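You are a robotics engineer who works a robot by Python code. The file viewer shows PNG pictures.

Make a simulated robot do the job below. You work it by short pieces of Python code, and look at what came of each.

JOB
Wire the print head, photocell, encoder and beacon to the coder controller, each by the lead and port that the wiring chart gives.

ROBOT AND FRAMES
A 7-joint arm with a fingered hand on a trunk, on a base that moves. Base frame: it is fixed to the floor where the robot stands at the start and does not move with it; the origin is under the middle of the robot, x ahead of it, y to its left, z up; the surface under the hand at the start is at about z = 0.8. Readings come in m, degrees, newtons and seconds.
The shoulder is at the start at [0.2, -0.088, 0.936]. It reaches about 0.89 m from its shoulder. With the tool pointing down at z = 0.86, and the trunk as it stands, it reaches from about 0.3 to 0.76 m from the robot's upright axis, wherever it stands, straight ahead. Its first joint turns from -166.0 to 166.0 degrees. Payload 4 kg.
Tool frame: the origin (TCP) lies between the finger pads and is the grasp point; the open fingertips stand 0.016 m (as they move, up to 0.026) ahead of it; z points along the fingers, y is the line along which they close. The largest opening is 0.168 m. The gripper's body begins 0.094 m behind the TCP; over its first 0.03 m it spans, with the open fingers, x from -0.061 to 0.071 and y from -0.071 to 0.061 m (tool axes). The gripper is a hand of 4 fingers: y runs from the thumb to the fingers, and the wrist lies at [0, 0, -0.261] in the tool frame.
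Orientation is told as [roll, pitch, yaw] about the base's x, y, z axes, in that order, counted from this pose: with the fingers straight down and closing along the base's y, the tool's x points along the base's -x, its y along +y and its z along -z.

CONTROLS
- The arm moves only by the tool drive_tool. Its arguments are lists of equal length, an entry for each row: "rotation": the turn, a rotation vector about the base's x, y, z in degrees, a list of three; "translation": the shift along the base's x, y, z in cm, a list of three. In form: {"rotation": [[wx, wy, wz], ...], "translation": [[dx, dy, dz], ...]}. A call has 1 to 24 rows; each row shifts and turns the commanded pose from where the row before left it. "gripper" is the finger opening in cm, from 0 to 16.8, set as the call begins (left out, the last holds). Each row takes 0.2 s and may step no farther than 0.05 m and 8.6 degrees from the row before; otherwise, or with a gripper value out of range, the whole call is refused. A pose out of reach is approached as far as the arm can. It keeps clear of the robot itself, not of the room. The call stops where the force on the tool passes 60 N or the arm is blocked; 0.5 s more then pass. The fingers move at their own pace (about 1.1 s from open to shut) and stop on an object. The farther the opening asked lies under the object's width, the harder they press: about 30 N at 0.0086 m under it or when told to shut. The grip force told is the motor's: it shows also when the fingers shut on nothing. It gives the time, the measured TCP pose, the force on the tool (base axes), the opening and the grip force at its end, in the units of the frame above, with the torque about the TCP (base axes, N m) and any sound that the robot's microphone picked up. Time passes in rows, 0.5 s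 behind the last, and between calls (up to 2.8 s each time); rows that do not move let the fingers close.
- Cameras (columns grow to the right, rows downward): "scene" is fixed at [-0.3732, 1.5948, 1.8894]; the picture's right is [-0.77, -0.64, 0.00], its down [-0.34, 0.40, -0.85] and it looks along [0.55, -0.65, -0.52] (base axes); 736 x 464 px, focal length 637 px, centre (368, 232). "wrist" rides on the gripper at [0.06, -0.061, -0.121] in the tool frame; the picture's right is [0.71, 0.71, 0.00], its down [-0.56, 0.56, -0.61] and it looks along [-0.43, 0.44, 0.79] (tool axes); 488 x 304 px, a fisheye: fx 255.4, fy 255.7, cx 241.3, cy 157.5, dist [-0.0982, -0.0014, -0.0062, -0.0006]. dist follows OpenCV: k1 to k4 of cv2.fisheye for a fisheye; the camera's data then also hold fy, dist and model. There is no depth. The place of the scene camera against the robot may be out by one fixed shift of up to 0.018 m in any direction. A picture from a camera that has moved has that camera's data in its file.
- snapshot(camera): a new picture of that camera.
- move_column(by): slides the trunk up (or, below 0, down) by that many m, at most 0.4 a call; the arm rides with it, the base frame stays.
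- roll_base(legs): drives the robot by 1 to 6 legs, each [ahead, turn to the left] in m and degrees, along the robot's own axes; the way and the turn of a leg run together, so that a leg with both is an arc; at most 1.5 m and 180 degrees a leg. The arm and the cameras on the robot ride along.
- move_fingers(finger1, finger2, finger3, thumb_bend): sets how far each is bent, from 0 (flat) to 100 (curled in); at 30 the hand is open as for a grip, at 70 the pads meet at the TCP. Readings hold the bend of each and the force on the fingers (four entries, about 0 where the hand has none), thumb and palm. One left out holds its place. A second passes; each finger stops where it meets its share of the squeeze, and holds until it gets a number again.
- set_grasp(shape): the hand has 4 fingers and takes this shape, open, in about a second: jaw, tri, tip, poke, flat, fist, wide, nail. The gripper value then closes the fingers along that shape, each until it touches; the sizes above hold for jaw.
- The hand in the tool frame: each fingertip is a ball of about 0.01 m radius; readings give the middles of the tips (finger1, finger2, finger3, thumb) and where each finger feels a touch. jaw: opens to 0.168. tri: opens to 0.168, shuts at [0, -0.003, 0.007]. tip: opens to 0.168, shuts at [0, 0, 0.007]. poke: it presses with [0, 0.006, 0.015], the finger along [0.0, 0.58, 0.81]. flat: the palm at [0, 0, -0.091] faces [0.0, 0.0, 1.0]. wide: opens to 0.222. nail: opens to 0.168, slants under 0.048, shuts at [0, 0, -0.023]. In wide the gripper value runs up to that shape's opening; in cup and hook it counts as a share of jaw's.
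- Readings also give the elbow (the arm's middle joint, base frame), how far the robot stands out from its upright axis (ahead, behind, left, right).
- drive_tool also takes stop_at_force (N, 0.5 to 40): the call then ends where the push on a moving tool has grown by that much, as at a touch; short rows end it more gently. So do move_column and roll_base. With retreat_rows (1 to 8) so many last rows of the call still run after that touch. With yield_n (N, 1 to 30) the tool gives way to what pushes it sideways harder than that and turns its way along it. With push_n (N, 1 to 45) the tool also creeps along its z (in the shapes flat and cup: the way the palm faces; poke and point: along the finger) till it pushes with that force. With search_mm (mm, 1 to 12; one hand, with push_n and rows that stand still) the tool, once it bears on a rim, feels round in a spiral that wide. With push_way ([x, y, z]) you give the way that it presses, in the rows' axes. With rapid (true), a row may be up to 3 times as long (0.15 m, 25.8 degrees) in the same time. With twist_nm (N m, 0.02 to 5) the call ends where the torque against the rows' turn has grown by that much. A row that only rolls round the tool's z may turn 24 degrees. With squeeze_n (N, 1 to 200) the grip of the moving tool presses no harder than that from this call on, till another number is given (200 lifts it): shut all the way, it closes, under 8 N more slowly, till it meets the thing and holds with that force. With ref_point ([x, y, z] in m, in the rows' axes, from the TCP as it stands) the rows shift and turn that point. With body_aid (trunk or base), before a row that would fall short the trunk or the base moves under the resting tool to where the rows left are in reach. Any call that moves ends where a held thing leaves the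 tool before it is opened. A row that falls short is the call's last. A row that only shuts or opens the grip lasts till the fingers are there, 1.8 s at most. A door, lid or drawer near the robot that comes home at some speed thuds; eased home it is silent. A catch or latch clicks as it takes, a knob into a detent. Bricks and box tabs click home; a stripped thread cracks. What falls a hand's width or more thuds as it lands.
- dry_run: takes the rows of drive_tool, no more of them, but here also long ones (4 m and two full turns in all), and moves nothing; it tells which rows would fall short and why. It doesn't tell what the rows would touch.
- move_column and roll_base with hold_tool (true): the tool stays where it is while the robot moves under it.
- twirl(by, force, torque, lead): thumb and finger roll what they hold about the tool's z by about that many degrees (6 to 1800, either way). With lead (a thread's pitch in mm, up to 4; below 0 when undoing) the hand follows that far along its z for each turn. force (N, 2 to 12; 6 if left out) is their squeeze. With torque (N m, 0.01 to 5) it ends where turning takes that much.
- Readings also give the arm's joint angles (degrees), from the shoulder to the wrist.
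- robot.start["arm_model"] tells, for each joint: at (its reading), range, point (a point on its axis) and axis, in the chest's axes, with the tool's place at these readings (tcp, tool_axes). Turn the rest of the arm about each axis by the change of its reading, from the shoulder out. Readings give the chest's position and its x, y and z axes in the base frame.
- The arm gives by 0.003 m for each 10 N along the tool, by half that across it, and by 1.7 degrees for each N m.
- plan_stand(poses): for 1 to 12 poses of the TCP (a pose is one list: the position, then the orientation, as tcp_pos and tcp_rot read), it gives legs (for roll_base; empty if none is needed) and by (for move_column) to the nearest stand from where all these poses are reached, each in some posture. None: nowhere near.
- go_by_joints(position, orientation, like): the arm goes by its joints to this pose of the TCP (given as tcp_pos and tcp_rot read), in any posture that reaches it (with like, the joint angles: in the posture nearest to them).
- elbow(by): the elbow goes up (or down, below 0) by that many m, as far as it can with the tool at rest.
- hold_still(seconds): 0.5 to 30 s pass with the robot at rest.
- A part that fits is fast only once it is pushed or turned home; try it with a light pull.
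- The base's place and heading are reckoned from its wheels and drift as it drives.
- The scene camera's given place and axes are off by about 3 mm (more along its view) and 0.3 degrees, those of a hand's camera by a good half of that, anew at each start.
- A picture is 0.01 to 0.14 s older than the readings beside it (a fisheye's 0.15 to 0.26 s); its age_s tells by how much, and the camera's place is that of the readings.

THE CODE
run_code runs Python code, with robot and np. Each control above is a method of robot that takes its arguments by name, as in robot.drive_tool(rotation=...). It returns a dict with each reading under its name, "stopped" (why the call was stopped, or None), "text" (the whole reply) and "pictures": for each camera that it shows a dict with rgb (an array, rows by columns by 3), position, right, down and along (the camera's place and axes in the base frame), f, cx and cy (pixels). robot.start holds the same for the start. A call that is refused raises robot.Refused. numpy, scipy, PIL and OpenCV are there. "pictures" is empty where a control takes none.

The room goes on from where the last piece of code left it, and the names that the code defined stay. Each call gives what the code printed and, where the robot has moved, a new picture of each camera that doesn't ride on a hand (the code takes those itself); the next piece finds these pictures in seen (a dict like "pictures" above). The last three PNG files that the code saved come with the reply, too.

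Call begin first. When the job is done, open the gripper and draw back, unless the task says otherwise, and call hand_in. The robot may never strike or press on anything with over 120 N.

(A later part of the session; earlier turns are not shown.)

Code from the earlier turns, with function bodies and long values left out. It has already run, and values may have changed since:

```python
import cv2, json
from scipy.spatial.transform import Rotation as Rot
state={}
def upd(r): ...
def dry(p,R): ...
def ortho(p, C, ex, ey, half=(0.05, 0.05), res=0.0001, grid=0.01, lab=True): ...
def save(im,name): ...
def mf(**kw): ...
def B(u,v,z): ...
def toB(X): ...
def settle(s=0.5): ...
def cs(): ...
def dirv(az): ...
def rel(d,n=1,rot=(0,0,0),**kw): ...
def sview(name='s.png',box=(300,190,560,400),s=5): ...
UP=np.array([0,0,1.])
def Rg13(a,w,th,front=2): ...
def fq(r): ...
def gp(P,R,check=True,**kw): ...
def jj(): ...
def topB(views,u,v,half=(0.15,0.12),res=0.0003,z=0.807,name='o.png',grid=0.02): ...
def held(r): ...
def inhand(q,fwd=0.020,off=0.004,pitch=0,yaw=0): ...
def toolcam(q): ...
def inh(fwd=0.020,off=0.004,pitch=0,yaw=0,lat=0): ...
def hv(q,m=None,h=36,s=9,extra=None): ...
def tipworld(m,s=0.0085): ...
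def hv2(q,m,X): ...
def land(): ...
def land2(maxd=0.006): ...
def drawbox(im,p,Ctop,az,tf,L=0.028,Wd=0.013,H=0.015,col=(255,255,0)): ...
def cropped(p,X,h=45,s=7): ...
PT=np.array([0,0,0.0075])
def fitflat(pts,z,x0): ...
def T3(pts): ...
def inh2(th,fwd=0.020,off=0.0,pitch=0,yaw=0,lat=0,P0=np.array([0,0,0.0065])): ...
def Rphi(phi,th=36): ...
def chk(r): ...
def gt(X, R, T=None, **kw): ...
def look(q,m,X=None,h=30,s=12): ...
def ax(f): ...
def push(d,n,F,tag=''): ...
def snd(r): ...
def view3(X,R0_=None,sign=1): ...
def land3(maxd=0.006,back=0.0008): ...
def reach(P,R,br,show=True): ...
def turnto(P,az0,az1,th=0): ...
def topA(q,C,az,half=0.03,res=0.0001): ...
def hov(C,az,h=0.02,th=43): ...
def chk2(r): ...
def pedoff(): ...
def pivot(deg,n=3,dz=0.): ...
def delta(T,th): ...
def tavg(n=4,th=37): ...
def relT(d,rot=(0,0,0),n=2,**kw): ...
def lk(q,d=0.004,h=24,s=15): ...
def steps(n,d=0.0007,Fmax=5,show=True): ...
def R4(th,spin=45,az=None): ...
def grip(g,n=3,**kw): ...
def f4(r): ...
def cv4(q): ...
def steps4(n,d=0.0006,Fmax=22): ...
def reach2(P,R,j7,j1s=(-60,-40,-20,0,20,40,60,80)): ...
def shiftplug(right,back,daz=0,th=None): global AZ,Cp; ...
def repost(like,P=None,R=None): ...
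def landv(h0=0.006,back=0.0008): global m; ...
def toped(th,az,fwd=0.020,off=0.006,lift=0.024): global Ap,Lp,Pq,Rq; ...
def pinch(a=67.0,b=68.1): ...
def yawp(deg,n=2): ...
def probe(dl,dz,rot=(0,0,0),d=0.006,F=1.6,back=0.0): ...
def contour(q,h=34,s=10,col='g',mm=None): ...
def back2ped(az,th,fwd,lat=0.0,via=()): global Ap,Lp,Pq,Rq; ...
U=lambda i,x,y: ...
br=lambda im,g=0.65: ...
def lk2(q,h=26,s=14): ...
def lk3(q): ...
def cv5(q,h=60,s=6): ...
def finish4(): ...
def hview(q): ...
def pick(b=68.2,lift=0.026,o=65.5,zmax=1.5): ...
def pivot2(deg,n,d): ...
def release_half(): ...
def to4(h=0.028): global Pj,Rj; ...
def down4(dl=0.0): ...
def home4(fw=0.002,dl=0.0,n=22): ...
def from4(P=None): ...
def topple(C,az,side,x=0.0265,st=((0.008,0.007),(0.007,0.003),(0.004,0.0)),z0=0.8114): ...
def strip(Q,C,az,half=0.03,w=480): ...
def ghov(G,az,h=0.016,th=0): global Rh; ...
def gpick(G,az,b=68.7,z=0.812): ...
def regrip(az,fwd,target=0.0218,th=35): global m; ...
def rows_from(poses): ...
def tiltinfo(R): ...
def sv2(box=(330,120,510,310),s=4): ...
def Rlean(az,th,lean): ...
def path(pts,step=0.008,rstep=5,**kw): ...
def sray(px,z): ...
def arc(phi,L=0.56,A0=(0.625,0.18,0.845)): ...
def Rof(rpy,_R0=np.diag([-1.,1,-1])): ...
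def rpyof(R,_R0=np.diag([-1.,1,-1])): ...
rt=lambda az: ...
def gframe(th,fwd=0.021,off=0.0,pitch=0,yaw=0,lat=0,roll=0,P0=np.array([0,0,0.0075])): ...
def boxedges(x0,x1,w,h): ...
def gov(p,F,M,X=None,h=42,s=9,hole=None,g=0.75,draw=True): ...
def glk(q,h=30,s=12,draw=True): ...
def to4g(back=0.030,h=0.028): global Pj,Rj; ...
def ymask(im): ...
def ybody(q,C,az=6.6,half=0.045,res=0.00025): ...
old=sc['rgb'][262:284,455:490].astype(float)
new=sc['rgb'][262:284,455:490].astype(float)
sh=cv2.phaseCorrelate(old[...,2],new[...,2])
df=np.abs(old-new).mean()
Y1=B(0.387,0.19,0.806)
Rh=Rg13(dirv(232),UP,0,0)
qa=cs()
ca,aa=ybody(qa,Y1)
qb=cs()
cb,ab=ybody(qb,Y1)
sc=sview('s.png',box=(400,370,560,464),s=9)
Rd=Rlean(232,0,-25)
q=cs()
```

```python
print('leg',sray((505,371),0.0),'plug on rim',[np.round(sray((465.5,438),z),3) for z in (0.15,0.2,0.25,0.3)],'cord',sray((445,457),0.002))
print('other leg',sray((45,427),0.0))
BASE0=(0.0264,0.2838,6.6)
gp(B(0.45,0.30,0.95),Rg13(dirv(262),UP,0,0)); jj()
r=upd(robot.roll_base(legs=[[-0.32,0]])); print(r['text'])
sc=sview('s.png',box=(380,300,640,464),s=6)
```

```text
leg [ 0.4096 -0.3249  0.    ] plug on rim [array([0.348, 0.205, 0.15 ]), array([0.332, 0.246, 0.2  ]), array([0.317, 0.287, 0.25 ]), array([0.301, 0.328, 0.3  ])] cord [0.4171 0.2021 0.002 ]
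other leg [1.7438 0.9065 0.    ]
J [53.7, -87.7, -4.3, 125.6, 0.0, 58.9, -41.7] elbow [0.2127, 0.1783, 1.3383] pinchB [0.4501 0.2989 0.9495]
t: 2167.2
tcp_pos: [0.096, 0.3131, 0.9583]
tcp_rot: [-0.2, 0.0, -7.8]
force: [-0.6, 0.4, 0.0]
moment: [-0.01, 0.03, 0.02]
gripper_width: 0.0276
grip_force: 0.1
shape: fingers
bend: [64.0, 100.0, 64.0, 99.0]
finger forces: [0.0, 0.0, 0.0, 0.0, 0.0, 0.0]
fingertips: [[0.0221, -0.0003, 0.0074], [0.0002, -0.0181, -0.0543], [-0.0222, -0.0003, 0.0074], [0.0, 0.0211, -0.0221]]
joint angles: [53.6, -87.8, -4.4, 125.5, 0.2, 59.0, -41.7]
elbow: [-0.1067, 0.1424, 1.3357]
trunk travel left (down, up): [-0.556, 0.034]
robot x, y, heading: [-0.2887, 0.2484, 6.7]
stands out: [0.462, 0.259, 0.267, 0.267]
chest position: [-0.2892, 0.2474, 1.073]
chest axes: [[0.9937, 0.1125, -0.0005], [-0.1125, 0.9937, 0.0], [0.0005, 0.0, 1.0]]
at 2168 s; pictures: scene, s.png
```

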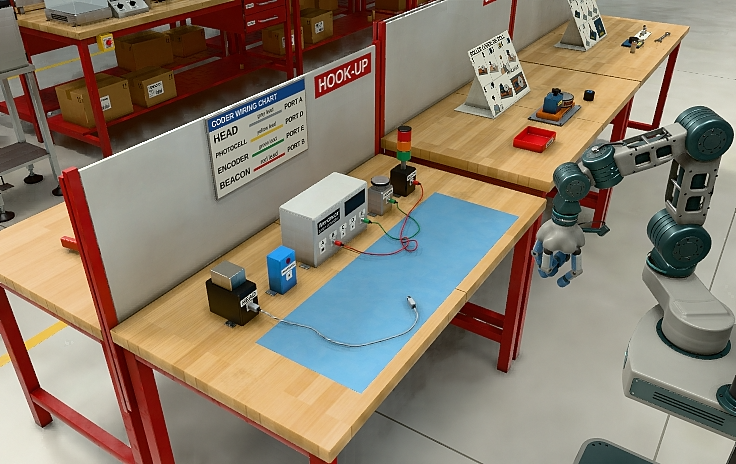

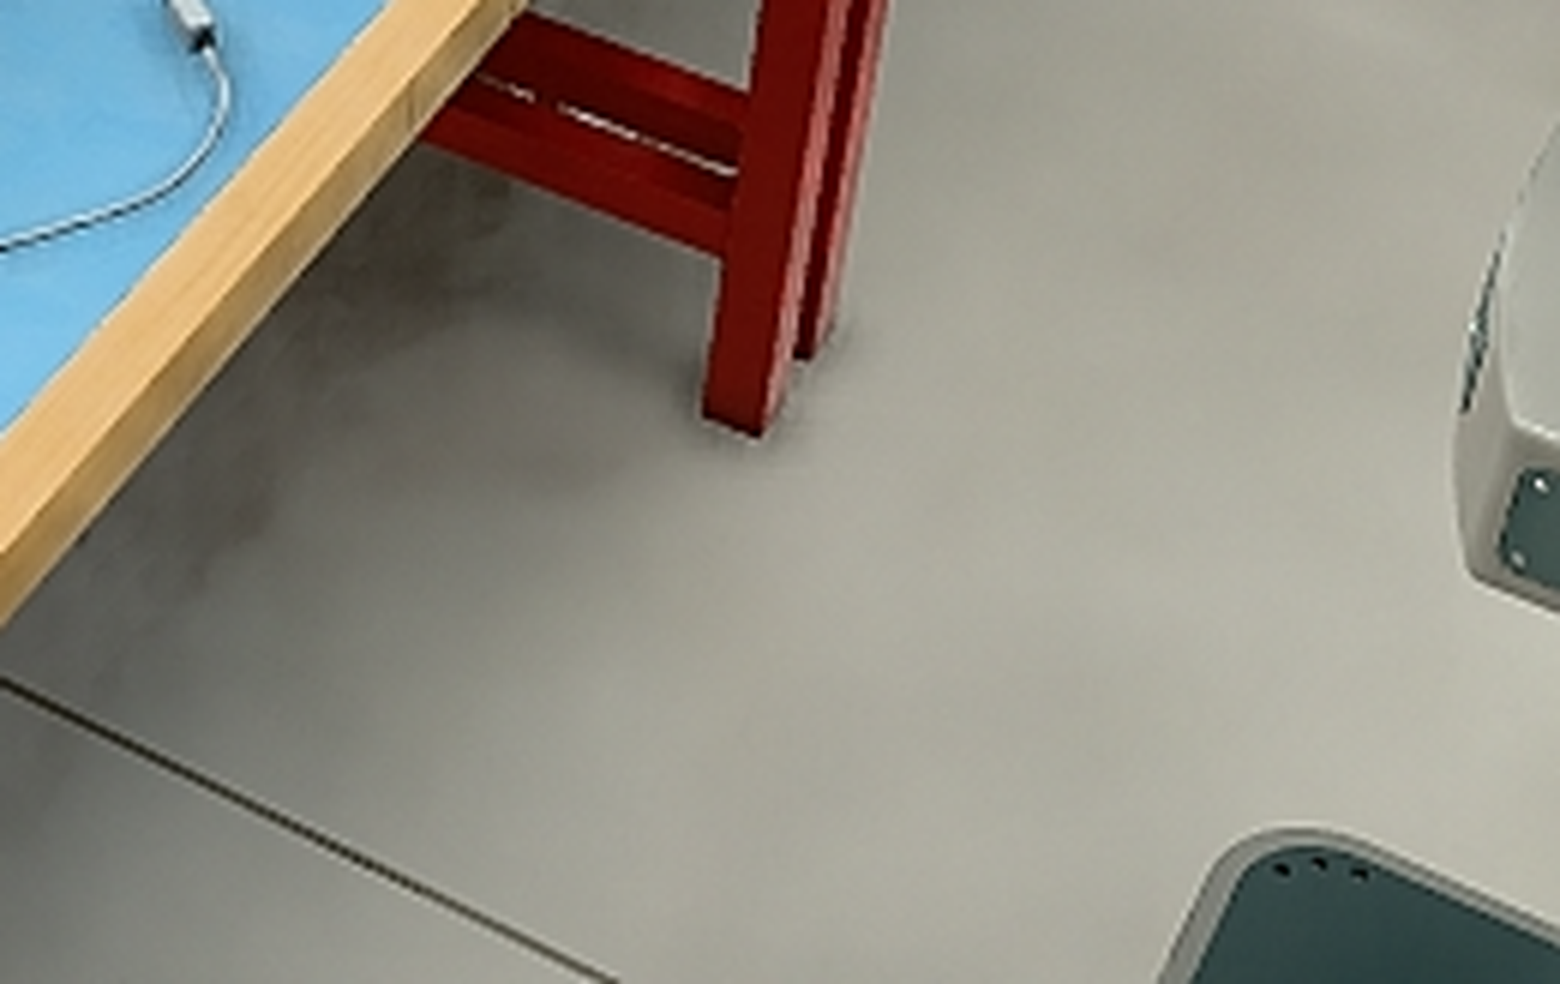

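```python
qa=cs()
r=upd(robot.move_column(by=-0.4)); print(r['stopped']); jj()
gp(B(0.17,0.25,0.50),Rlean(262,0,-15)); settle(); qb=cs(); jj()
save(np.vstack([cv2.resize(x['rgb'],None,fx=2.5,fy=2.5,interpolation=cv2.INTER_CUBIC) for x in (qa,qb)]),'w.png')
topB([qb],0.2,0.24,half=(0.35,0.3),res=0.0008,z=0.005,name='o.png',grid=0.05)
```

```text
None
J [53.4, -87.6, -4.5, 125.5, 0.2, 59.2, -41.6] elbow [-0.1056, 0.1416, 0.9379] pinchB [0.1317 0.2998 0.5512]
J [52.8, -68.1, 16.6, 113.0, -9.1, 64.5, -52.6] elbow [-0.0096, 0.174, 0.914] pinchB [0.1696 0.2499 0.4997]
at 2178 s; pictures: scene, w.png, o.png
```

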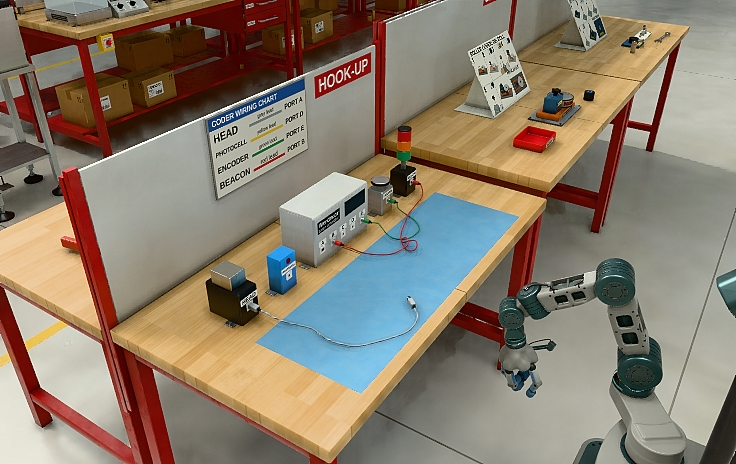

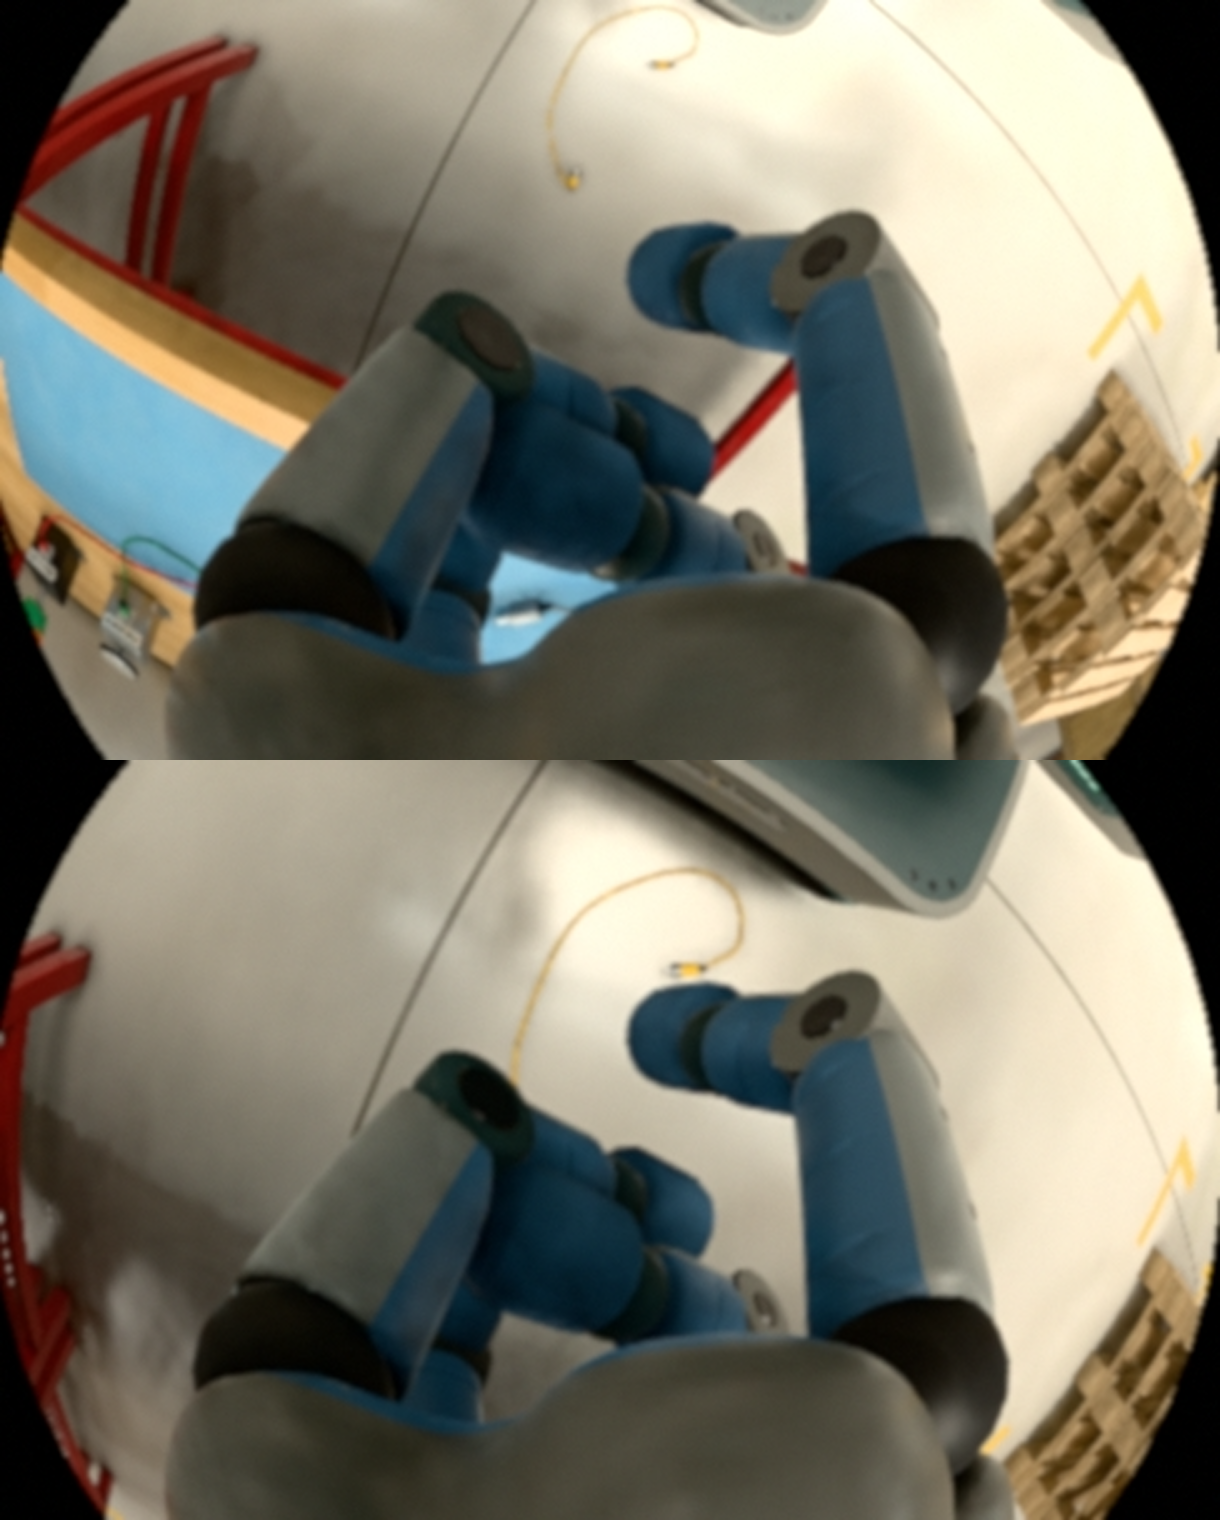

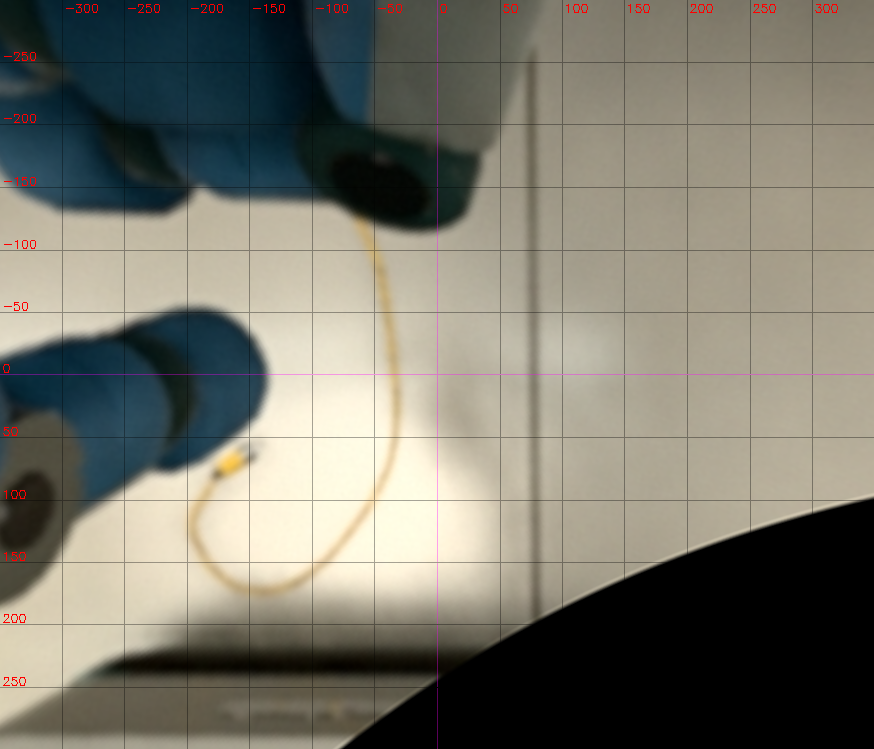

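```python
YF=B(0.128,0.406,0.007); Rh=Rg13(dirv(307),UP,0,0)
r=upd(robot.move_column(by=-0.14)); print(r['stopped'],[l for l in r['text'].split('\n') if 'trunk' in l])
gp(B(0.15,0.36,0.25),Rh); jj()
print(dry(YF+[0,0,0.003]-Rh@PT,Rh).split('\n')[0])
gp(YF+[0,0,0.10],Rh); settle(); qa=cs(); jj()
gp(YF+[0,0,0.04],Rh,step=0.015); settle(); qb=cs(); jj()
save(np.hstack([topA(qa,YF,307,0.05,0.000125),topA(qb,YF,307,0.05,0.000125)]),'c.png')
save(cv2.resize(qa['rgb'],None,fx=2,fy=2,interpolation=cv2.INTER_CUBIC),'w.png')
```

```text
None ['trunk travel left (down, up): [-0.016, 0.574]']
J [47.5, -88.3, 26.2, 125.7, 0.0, 28.5, -79.5] elbow [-0.0058, 0.2502, 0.7527] pinchB [0.1503 0.3599 0.2485]
every row is in reach
J [40.2, -89.8, 52.2, 119.2, -0.1, 8.4, -71.0] elbow [0.0358, 0.3509, 0.6543] pinchB [0.1277 0.4051 0.1083]
J [36.7, -86.3, 65.6, 112.7, -0.1, 1.6, -71.0] elbow [0.0586, 0.3835, 0.5998] pinchB [0.1276 0.4073 0.0476]
at 2187 s; pictures: scene, c.png, w.png
```

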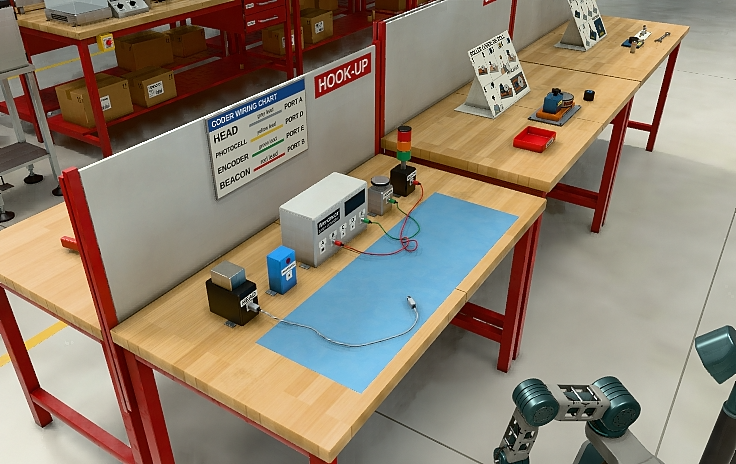

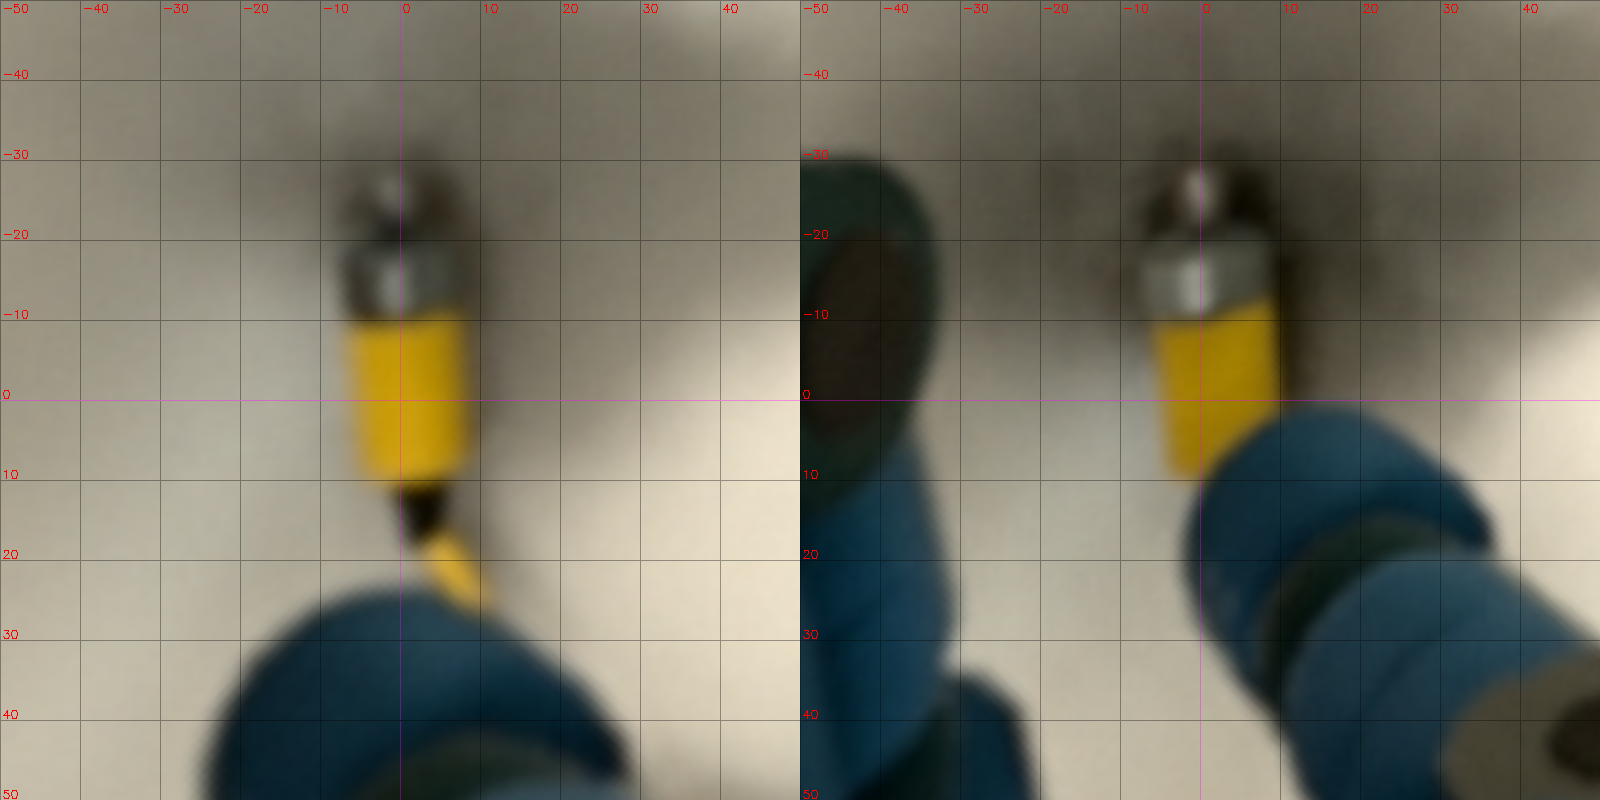

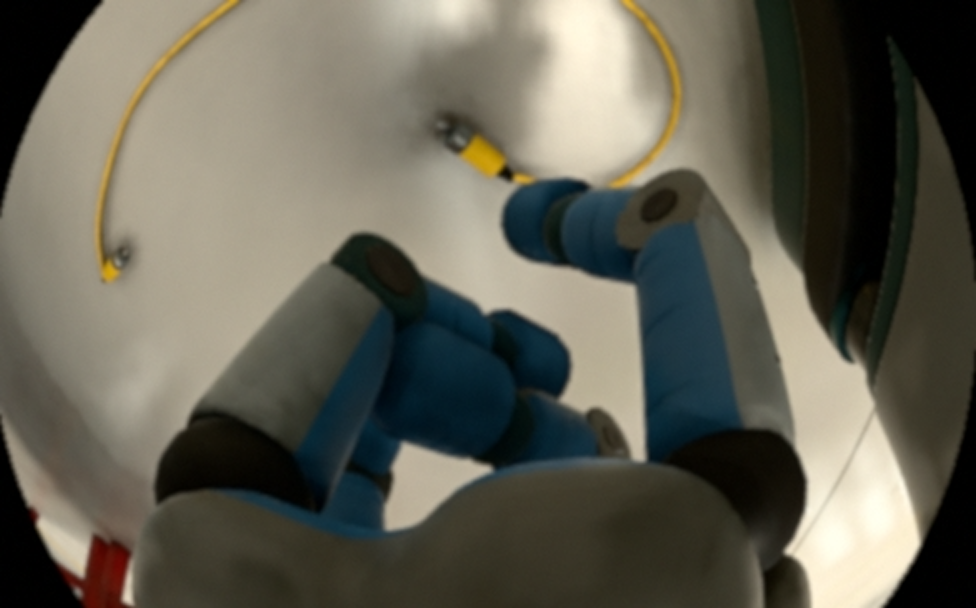

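```python
YF=YF+0.0013*rt(307); azf=311.5
Ag=dirv(azf); Rg=Rg13(Ag,UP,1,0); Pp=YF+0.002*Ag; Pp[2]=0.0105; Fg=YF+0.020*Ag
mf(finger1=65.3,finger3=65.3)
gp(Pp+[0,0,0.016],Rg,step=0.008); settle(); q0=cs()
r=rel([0,0,-0.011],n=11,stop_at_force=1.6); fq(r); land3(0.008,0.0005); qa=cs()
save(np.hstack([cv5(q0),cv5(qa)]),'c.png')
```

```text
t=2191.7 f1=(19.8,7.1) f3=(-20.6,7.3) F=0.0,0.0 oth=0.1,0.1 grip=0.1 ext=[0.4, -0.1, -0.3] touch=None,None 
t=2194.2 f1=(19.8,7.1) f3=(-20.6,7.3) F=0.4,0.3 oth=0.0,0.0 grip=0.1 ext=[0.7, -0.5, 0.5] touch=[0.0201, 0.0067, 0.0183],[-0.021, 0.0059, 0.018] stopped in row 10: the force on the tool changed by as much as was asked; the commanded pose now lies on the row's line, as far along as the tool got
t=2195.0 f1=(19.8,7.1) f3=(-20.6,7.3) F=0.2,0.2 oth=0.0,0.1 grip=0.3 ext=[-0.6, -0.4, 0.9] touch=None,None 
landed [-0.2  0.3  0.7]
at 2195 s; pictures: scene, c.png
```

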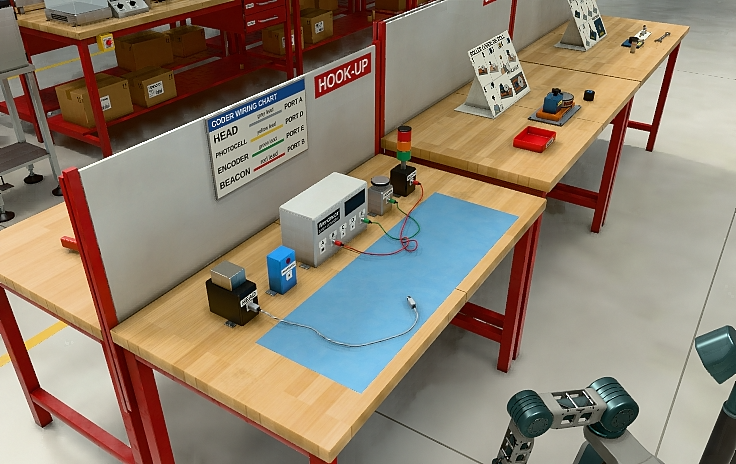

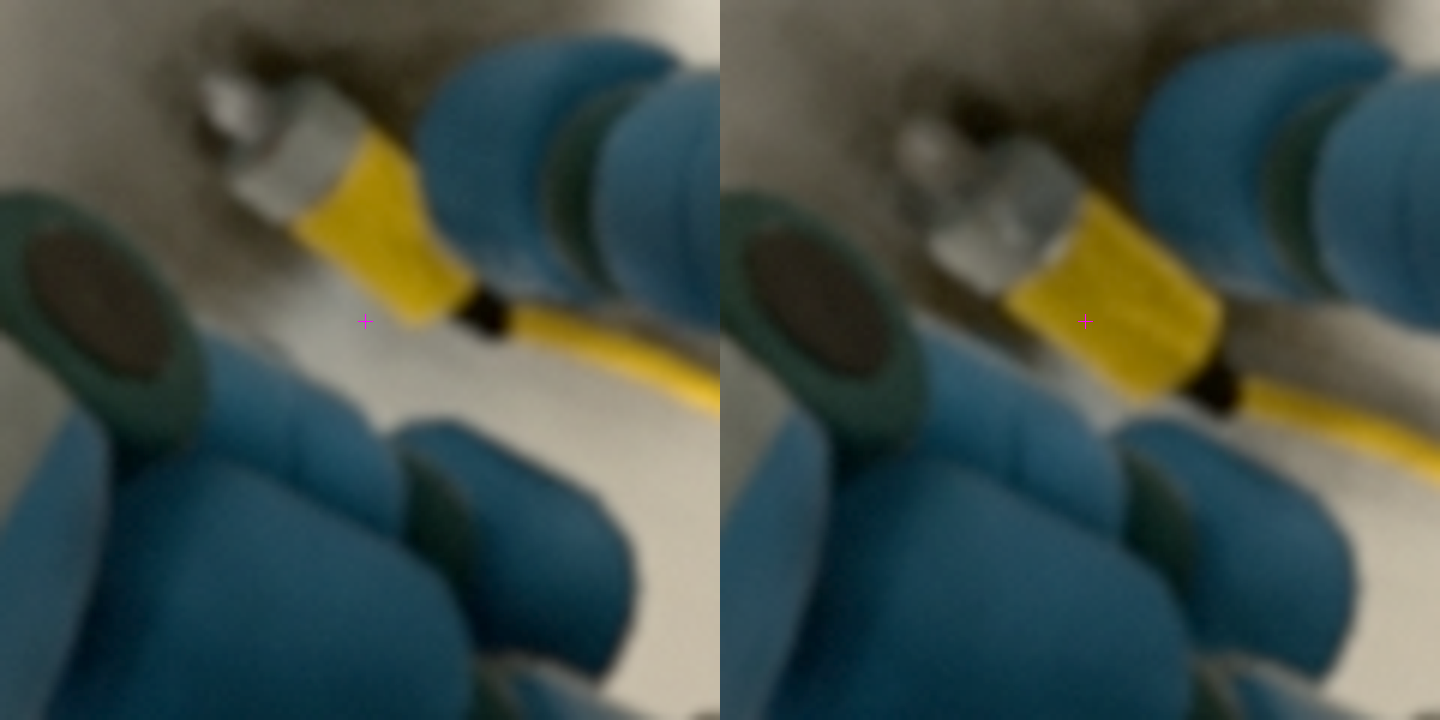

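```python
r=pinch(67.2,68.3)
r=rel([0,0,0.004],n=2); chk2(r); r=rel([0,0,0.02],n=4); chk2(r); tavg(3,0); qa=cs(); r=settle(4); tavg(3,0); qb=cs()
save(np.hstack([cv5(qa),cv5(qb)]),'c.png')
```

```text
t=2195.9 f1=(15.8,6.9) f3=(-15.2,6.4) F=0.1,0.0 oth=0.1,0.0 grip=0.2 ext=[-0.9, -0.1, -0.4] touch=None,None 
t=2197.3 f1=(14.2,6.3) f3=(-14.5,6.7) F=2.9,3.1 oth=0.0,0.0 grip=3.1 ext=[0.5, -0.2, 0.1] touch=[0.0072, 0.0005, 0.0107],[-0.0066, -0.0002, 0.01] 
t=2198.0 f1=(15.2,6.5) f3=(-12.9,5.5) F=2.8,2.7 oth=0.0,0.0 grip=3.8 ext=[-0.1, -0.6, 0.2] touch=[0.0084, -0.0004, 0.009],[-0.0061, 0.0004, 0.009] 
t=2199.2 f1=(15.2,6.5) f3=(-12.9,5.5) F=2.7,2.8 oth=0.0,0.1 grip=2.8 ext=[-0.3, -1.2, -0.1] touch=[0.0077, -0.0001, 0.0095],[-0.0064, -0.0008, 0.0088] 
t=2200.7 f1=(15.2,6.5) f3=(-12.9,5.5) F=2.8,2.7 oth=0.1,0.0 grip=2.8 ext=[1.0, 0.1, -0.5] touch=[0.0086, 0.0003, 0.0096],[-0.0051, 0.0006, 0.0089] 
touch mean [ 8.63 -0.1   9.47 -5.87  0.4   9.03] tipz 6.0 shallow~ 5.5
t=2206.3 f1=(15.2,6.5) f3=(-12.9,5.5) F=2.8,2.8 oth=0.0,0.1 grip=3.5 ext=[0.5, 0.4, -0.1] touch=[0.0077, -0.0002, 0.0089],[-0.0064, 0.0, 0.0088] 
touch mean [ 7.93 -0.07  8.93 -6.57 -0.27  9.1 ] tipz 6.0 shallow~ 5.1
at 2206 s; pictures: scene, c.png
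```

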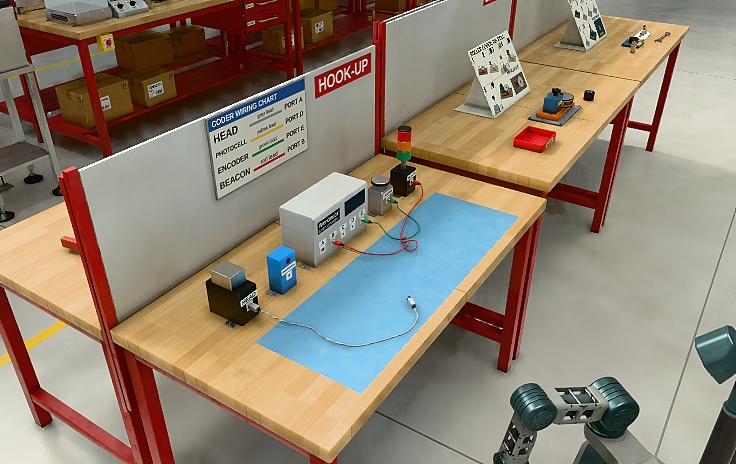

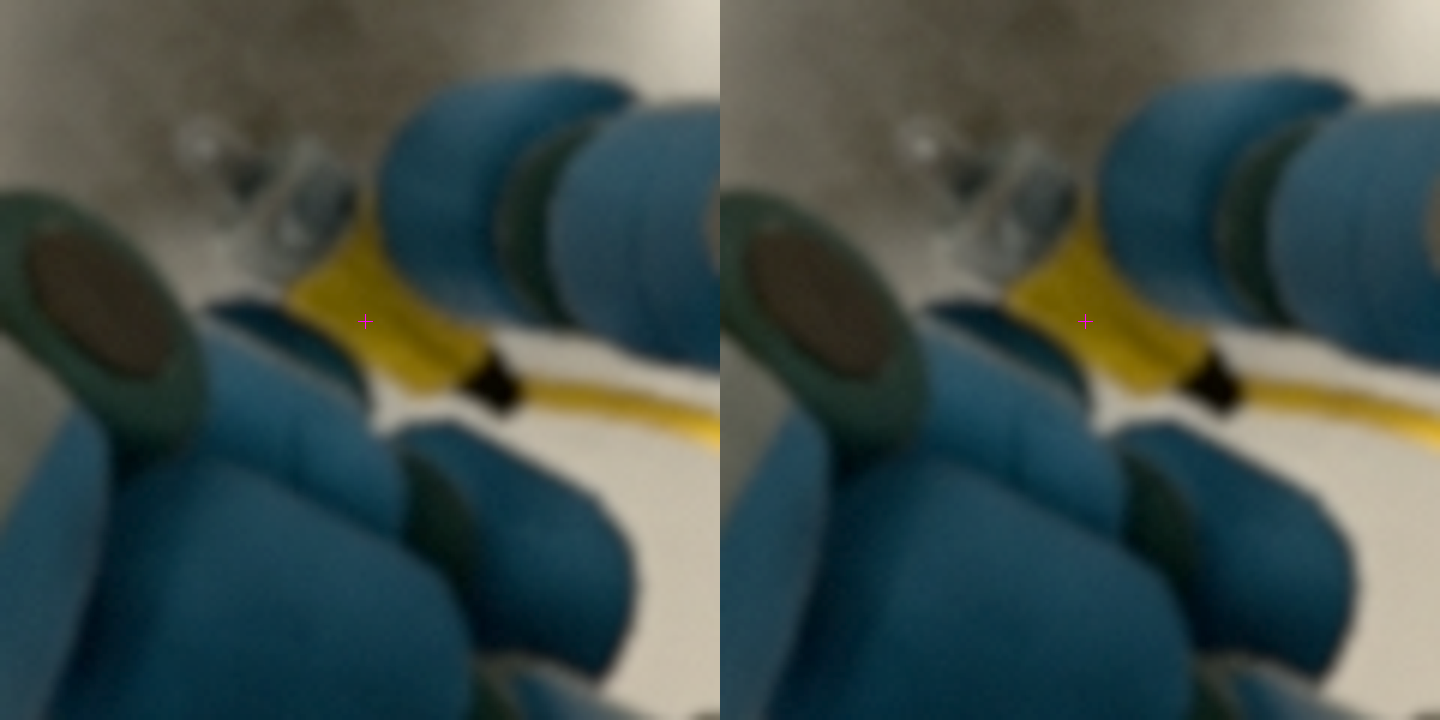

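```python
r=path([(B(0.16,0.39,0.12),Rg13(dirv(315),UP,12,0)),(B(0.20,0.36,0.28),Rg13(dirv(325),UP,32,0))],step=0.015,rstep=4); chk2(r); jj(); qa=cs()
R_=Rg13(dirv(345),UP,55,0); print(dry(B(0.24,0.33,0.45)-R_@PT,R_).split('\n')[0])
r=path([(B(0.24,0.33,0.45),R_)],step=0.012,rstep=4); chk2(r); jj(); settle(); qb=cs()
save(np.hstack([cv5(qa),cv5(qb)]),'c.png'); save(cv2.resize(qb['rgb'],None,fx=2,fy=2,interpolation=cv2.INTER_CUBIC),'w.png')
```

```text
t=2210.5 f1=(15.2,6.5) f3=(-12.9,5.5) F=2.7,2.9 oth=0.0,0.0 grip=3.2 ext=[-0.1, 0.0, -0.1] touch=[0.0079, 0.0004, 0.0094],[-0.0065, -0.0002, 0.0093] 
J [25.3, -94.3, 24.6, 132.5, 34.9, 30.0, -85.3] elbow [-0.0374, 0.3358, 0.7463] pinchB [0.1983 0.3599 0.2834]
every row is in reach
t=2214.2 f1=(15.2,6.5) f3=(-12.9,5.5) F=2.8,2.9 oth=0.0,0.0 grip=2.1 ext=[0.8, -0.8, 0.5] touch=[0.0078, 0.0008, 0.009],[-0.0054, 0.0001, 0.009] 
J [32.5, -116.2, 7.6, 140.0, 65.4, 29.1, -111.1] elbow [-0.0823, 0.2521, 0.7871] pinchB [0.2402 0.3297 0.4485]
at 2215 s; pictures: scene, c.png, w.png
```

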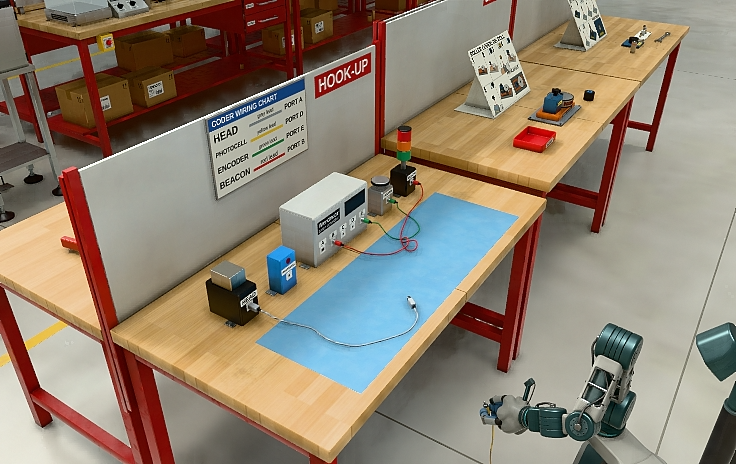

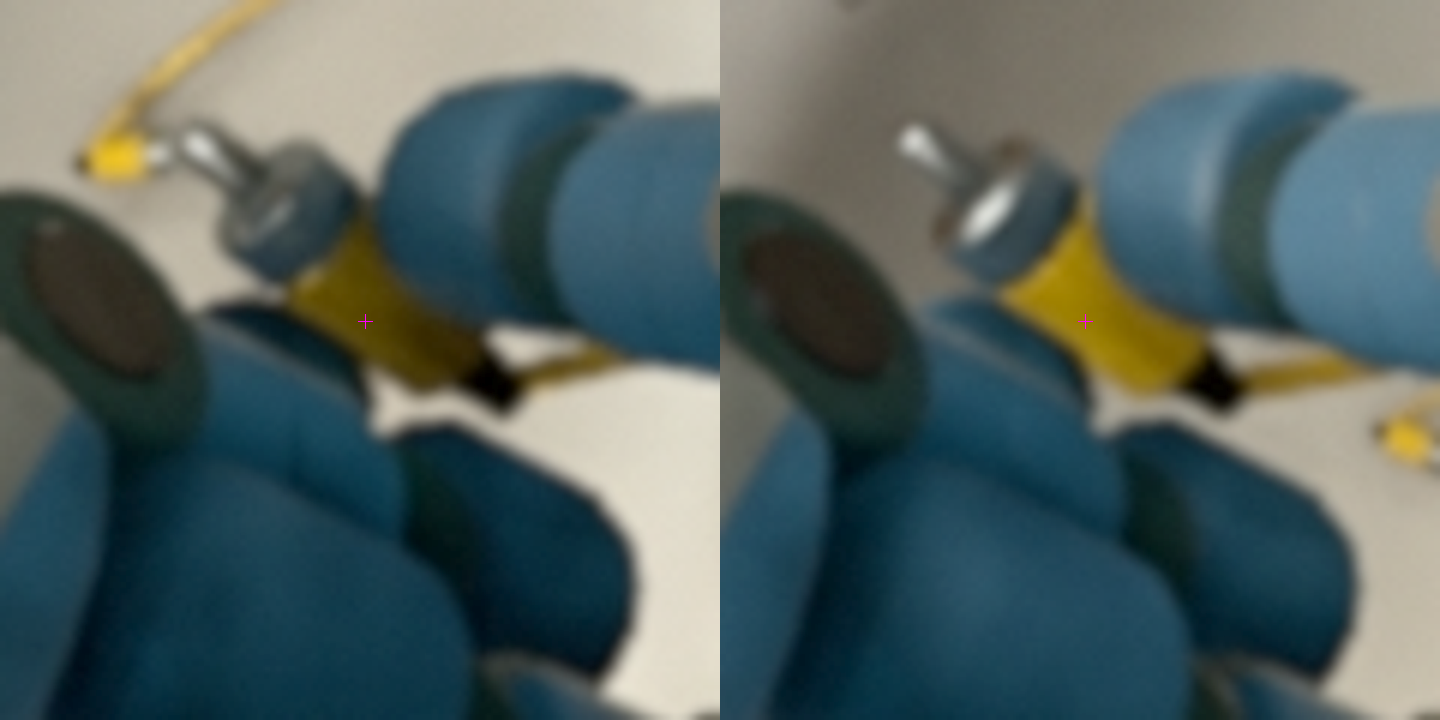

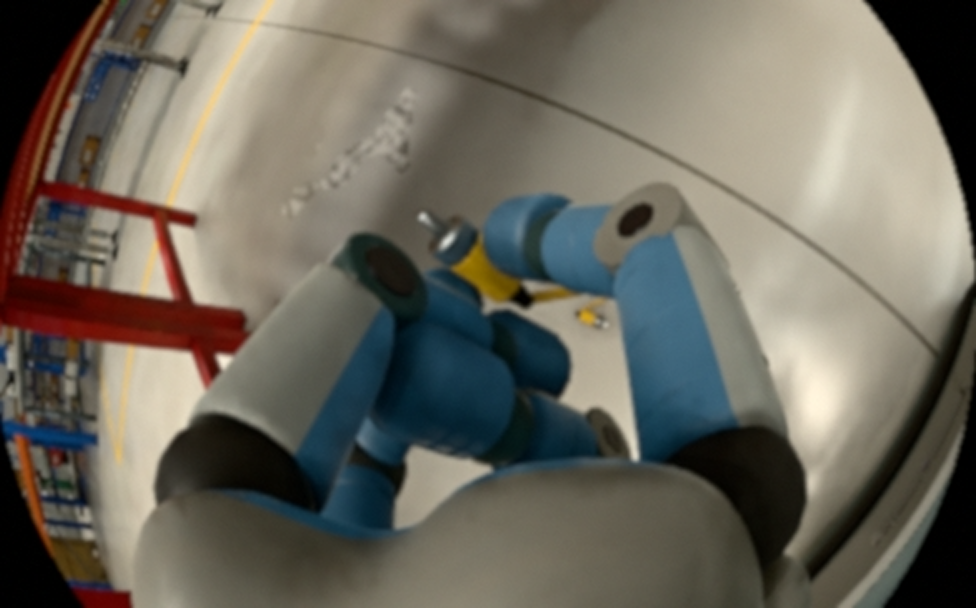

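```python
r=upd(robot.move_column(by=0.16)); chk2(r); jj()
r=rel([0,0,0.10],n=20); chk2(r); jj(); r=settle(1); chk2(r); qa=cs()
r=upd(robot.move_column(by=0.38)); chk2(r); jj(); print([l for l in r['text'].split('\n') if 'trunk' in l]); qb=cs()
save(np.hstack([cv5(qa),cv5(qb)]),'c.png')
```

```text
t=2217.5 f1=(15.2,6.5) f3=(-12.9,5.5) F=2.7,2.6 oth=0.0,0.0 grip=2.4 ext=[-0.1, -0.7, 0.9] touch=[0.0077, -0.0001, 0.0098],[-0.0054, -0.0006, 0.0082] 
J [33.0, -116.5, 7.6, 139.4, 65.7, 29.3, -111.8] elbow [-0.0816, 0.2507, 0.945] pinchB [0.2399 0.3304 0.6088]
t=2222.0 f1=(15.2,6.5) f3=(-12.9,5.5) F=2.6,2.7 oth=0.1,0.0 grip=2.4 ext=[-0.1, 0.0, 0.2] touch=[0.0087, 0.0002, 0.0097],[-0.0052, 0.0005, 0.009] 
J [28.4, -114.9, -5.1, 128.7, 82.5, 37.9, -138.1] elbow [-0.0752, 0.2041, 0.954] pinchB [0.24   0.329  0.7081]
t=2223.2 f1=(15.2,6.5) f3=(-12.9,5.5) F=2.6,2.8 oth=0.0,0.0 grip=2.3 ext=[-0.2, 0.7, 0.7] touch=[0.0085, -0.0001, 0.0089],[-0.0053, 0.0002, 0.0088] 
t=2228.6 f1=(15.2,6.5) f3=(-12.9,5.5) F=2.6,2.6 oth=0.0,0.0 grip=2.7 ext=[-1.1, -0.4, -0.8] touch=[0.008, 0.0002, 0.0089],[-0.0042, -0.0006, 0.0081] 
J [29.5, -115.6, -4.5, 128.4, 82.0, 37.6, -137.7] elbow [-0.0757, 0.2029, 1.3325] pinchB [0.24   0.3291 1.0874]
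['trunk travel left (down, up): [-0.556, 0.034]']
at 2229 s; pictures: scene, c.png
```

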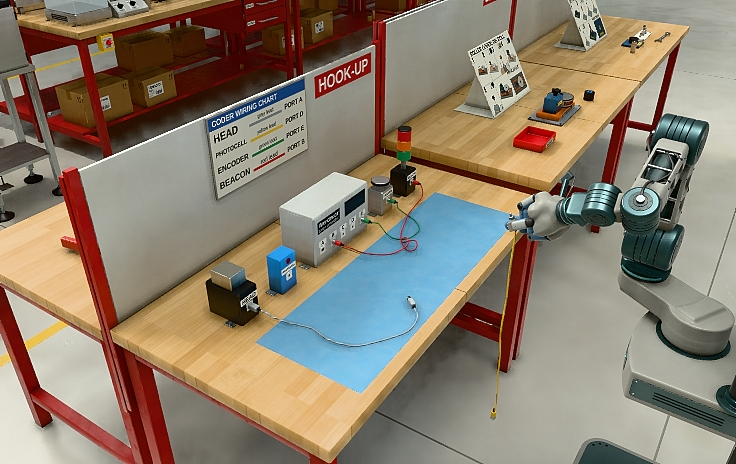

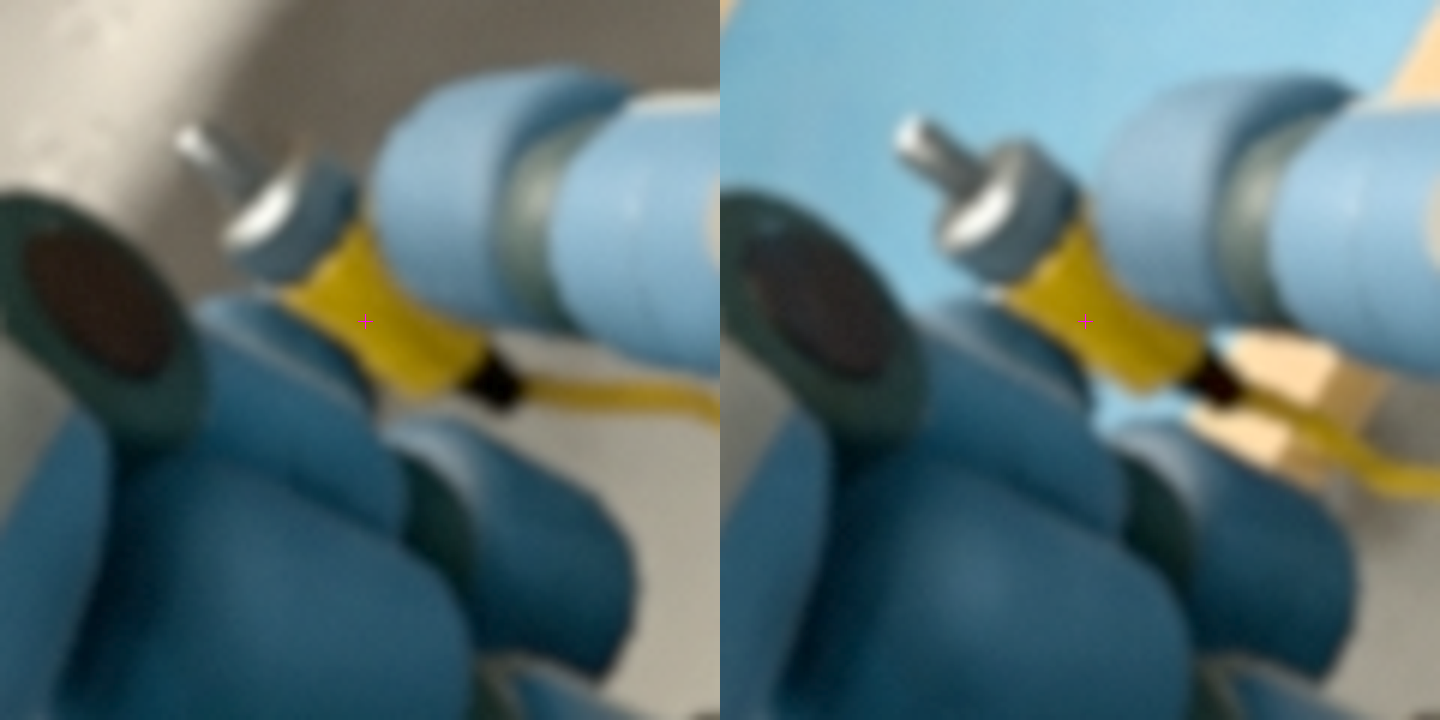

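```python
sc=seen['scene']
print([np.round(sray((493,421),z),3) for z in (0.40,0.43,0.46,0.49)], np.round(sray((514,226),1.087),3))
for az,th,P_ in [(350,60,B(0.26,0.32,1.30)),(355,65,B(0.26,0.32,1.50)),(355,75,B(0.27,0.32,1.52)),(360,60,B(0.25,0.32,1.50)),(345,65,B(0.25,0.32,1.50))]:
    R_=Rg13(dirv(az),UP,th,0); print(az,th,dry(P_-R_@PT,R_).split('\n')[0][:170])
```

```text
[array([0.23 , 0.306, 0.4  ]), array([0.221, 0.333, 0.43 ]), array([0.213, 0.36 , 0.46 ]), array([0.204, 0.386, 0.49 ])] [0.245 0.32  1.087]
350 60 would fall short: row 2, 3, 4, 5, 6 (row 2: joint 2, 5 at its end (1 is at the shoulder); short by 0.005 m and 0.0 degrees; another posture of the arm reaches the last po
355 65 would fall short: row 2, 3, 4, 5, 6, 7, 8, 9, 10, 11 (row 2: joint 2, 5 at its end (1 is at the shoulder); short by 0.014 m and 0.0 degrees; another posture of the arm re
355 75 would fall short: row 2, 3, 4, 5, 6, 7, 8, 9, 10, 11 (row 2: joint 2, 5 at its end (1 is at the shoulder); short by 0.02 m and 1.0 degrees; another posture of the arm rea
360 60 would fall short: row 2, 3, 4, 5, 6, 7, 8, 9, 10, 11 (row 2: joint 2, 5 at its end (1 is at the shoulder); short by 0.009 m and 0.0 degrees; no clear posture reaches the 
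345 65 would fall short: row 2, 3, 4, 5, 6, 7, 8, 9, 10, 11 (row 2: joint 2, 5 at its end (1 is at the shoulder); short by 0.026 m and 1.0 degrees; no clear posture reaches the
at 2233 s; pictures: scene
```

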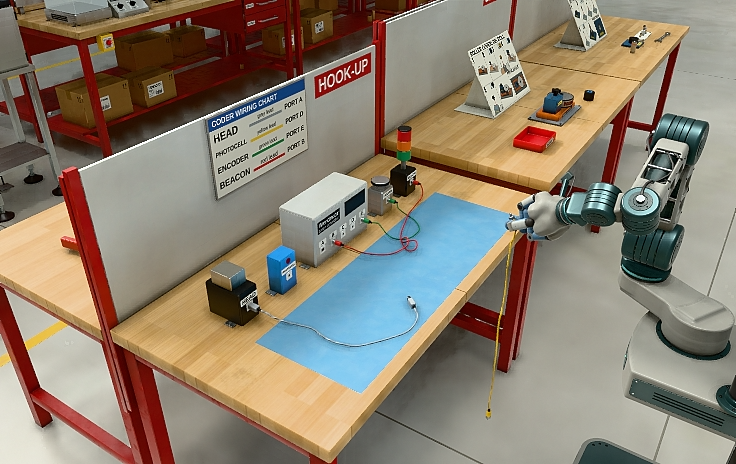

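```python
def drypath(pts,n=8):
    p_,R_=state['p'].copy(),state['R'].copy(); RO_=[];TR_=[]
    for P_,R2_ in pts:
        T_=np.array(P_)-R2_@PT; rv_=np.degrees(Rot.from_matrix(R2_@R_.T).as_rotvec())
        RO_+=[list(rv_/n)]*n; TR_+=[list((T_-p_)*100/n)]*n; p_,R_=T_,R2_
    return robot.dry_run(rotation=RO_,translation=TR_)['text'].split('\n')[0][:200]
for az,th,v,u in [(345,55,0.18,0.27),(335,55,0.15,0.27),(350,60,0.22,0.29),(330,60,0.10,0.25),(340,65,0.15,0.28)]:
    print(az,th,v,drypath([(B(u,v,1.09),Rg13(dirv(az),UP,50,0)),(B(u,v,1.3),Rg13(dirv(az),UP,th-5,0)),(B(u,v,1.50),Rg13(dirv(az),UP,th+5,0))]))
```

```text
345 55 0.18 would fall short: row 12, 13, 14, 15, 16, 17, 18, 19, 20, 21, 22, 23, 24 (row 12: joint 7 at its end (1 is at the shoulder); short by 0.024 m and 0.0 degrees; no clear posture reaches the last pose fr
335 55 0.15 would fall short: row 12, 13, 14, 15, 16, 17, 18, 19, 20, 21, 22, 23, 24 (row 12: joint 7 at its end (1 is at the shoulder); short by 0.02 m and 0.0 degrees; no clear posture reaches the last pose fro
350 60 0.22 would fall short: row 12, 13, 14, 15, 16, 17, 18, 19, 20, 21, 22, 23, 24 (row 12: joint 7 at its end (1 is at the shoulder); short by 0.017 m and 0.0 degrees; another posture of the arm reaches the la
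330 60 0.1 would fall short: row 12, 13, 14, 15, 16, 17, 18, 19, 20, 21, 22, 23, 24 (row 12: joint 7 at its end (1 is at the shoulder); short by 0.013 m and 0.0 degrees; another posture of the arm reaches the la
340 65 0.15 would fall short: row 12, 13, 14, 15, 16, 17, 18, 19, 20, 21, 22, 23, 24 (row 12: joint 7 at its end (1 is at the shoulder); short by 0.007 m and 0.0 degrees; another posture of the arm reaches the la
at 2235 s; pictures: scene
```

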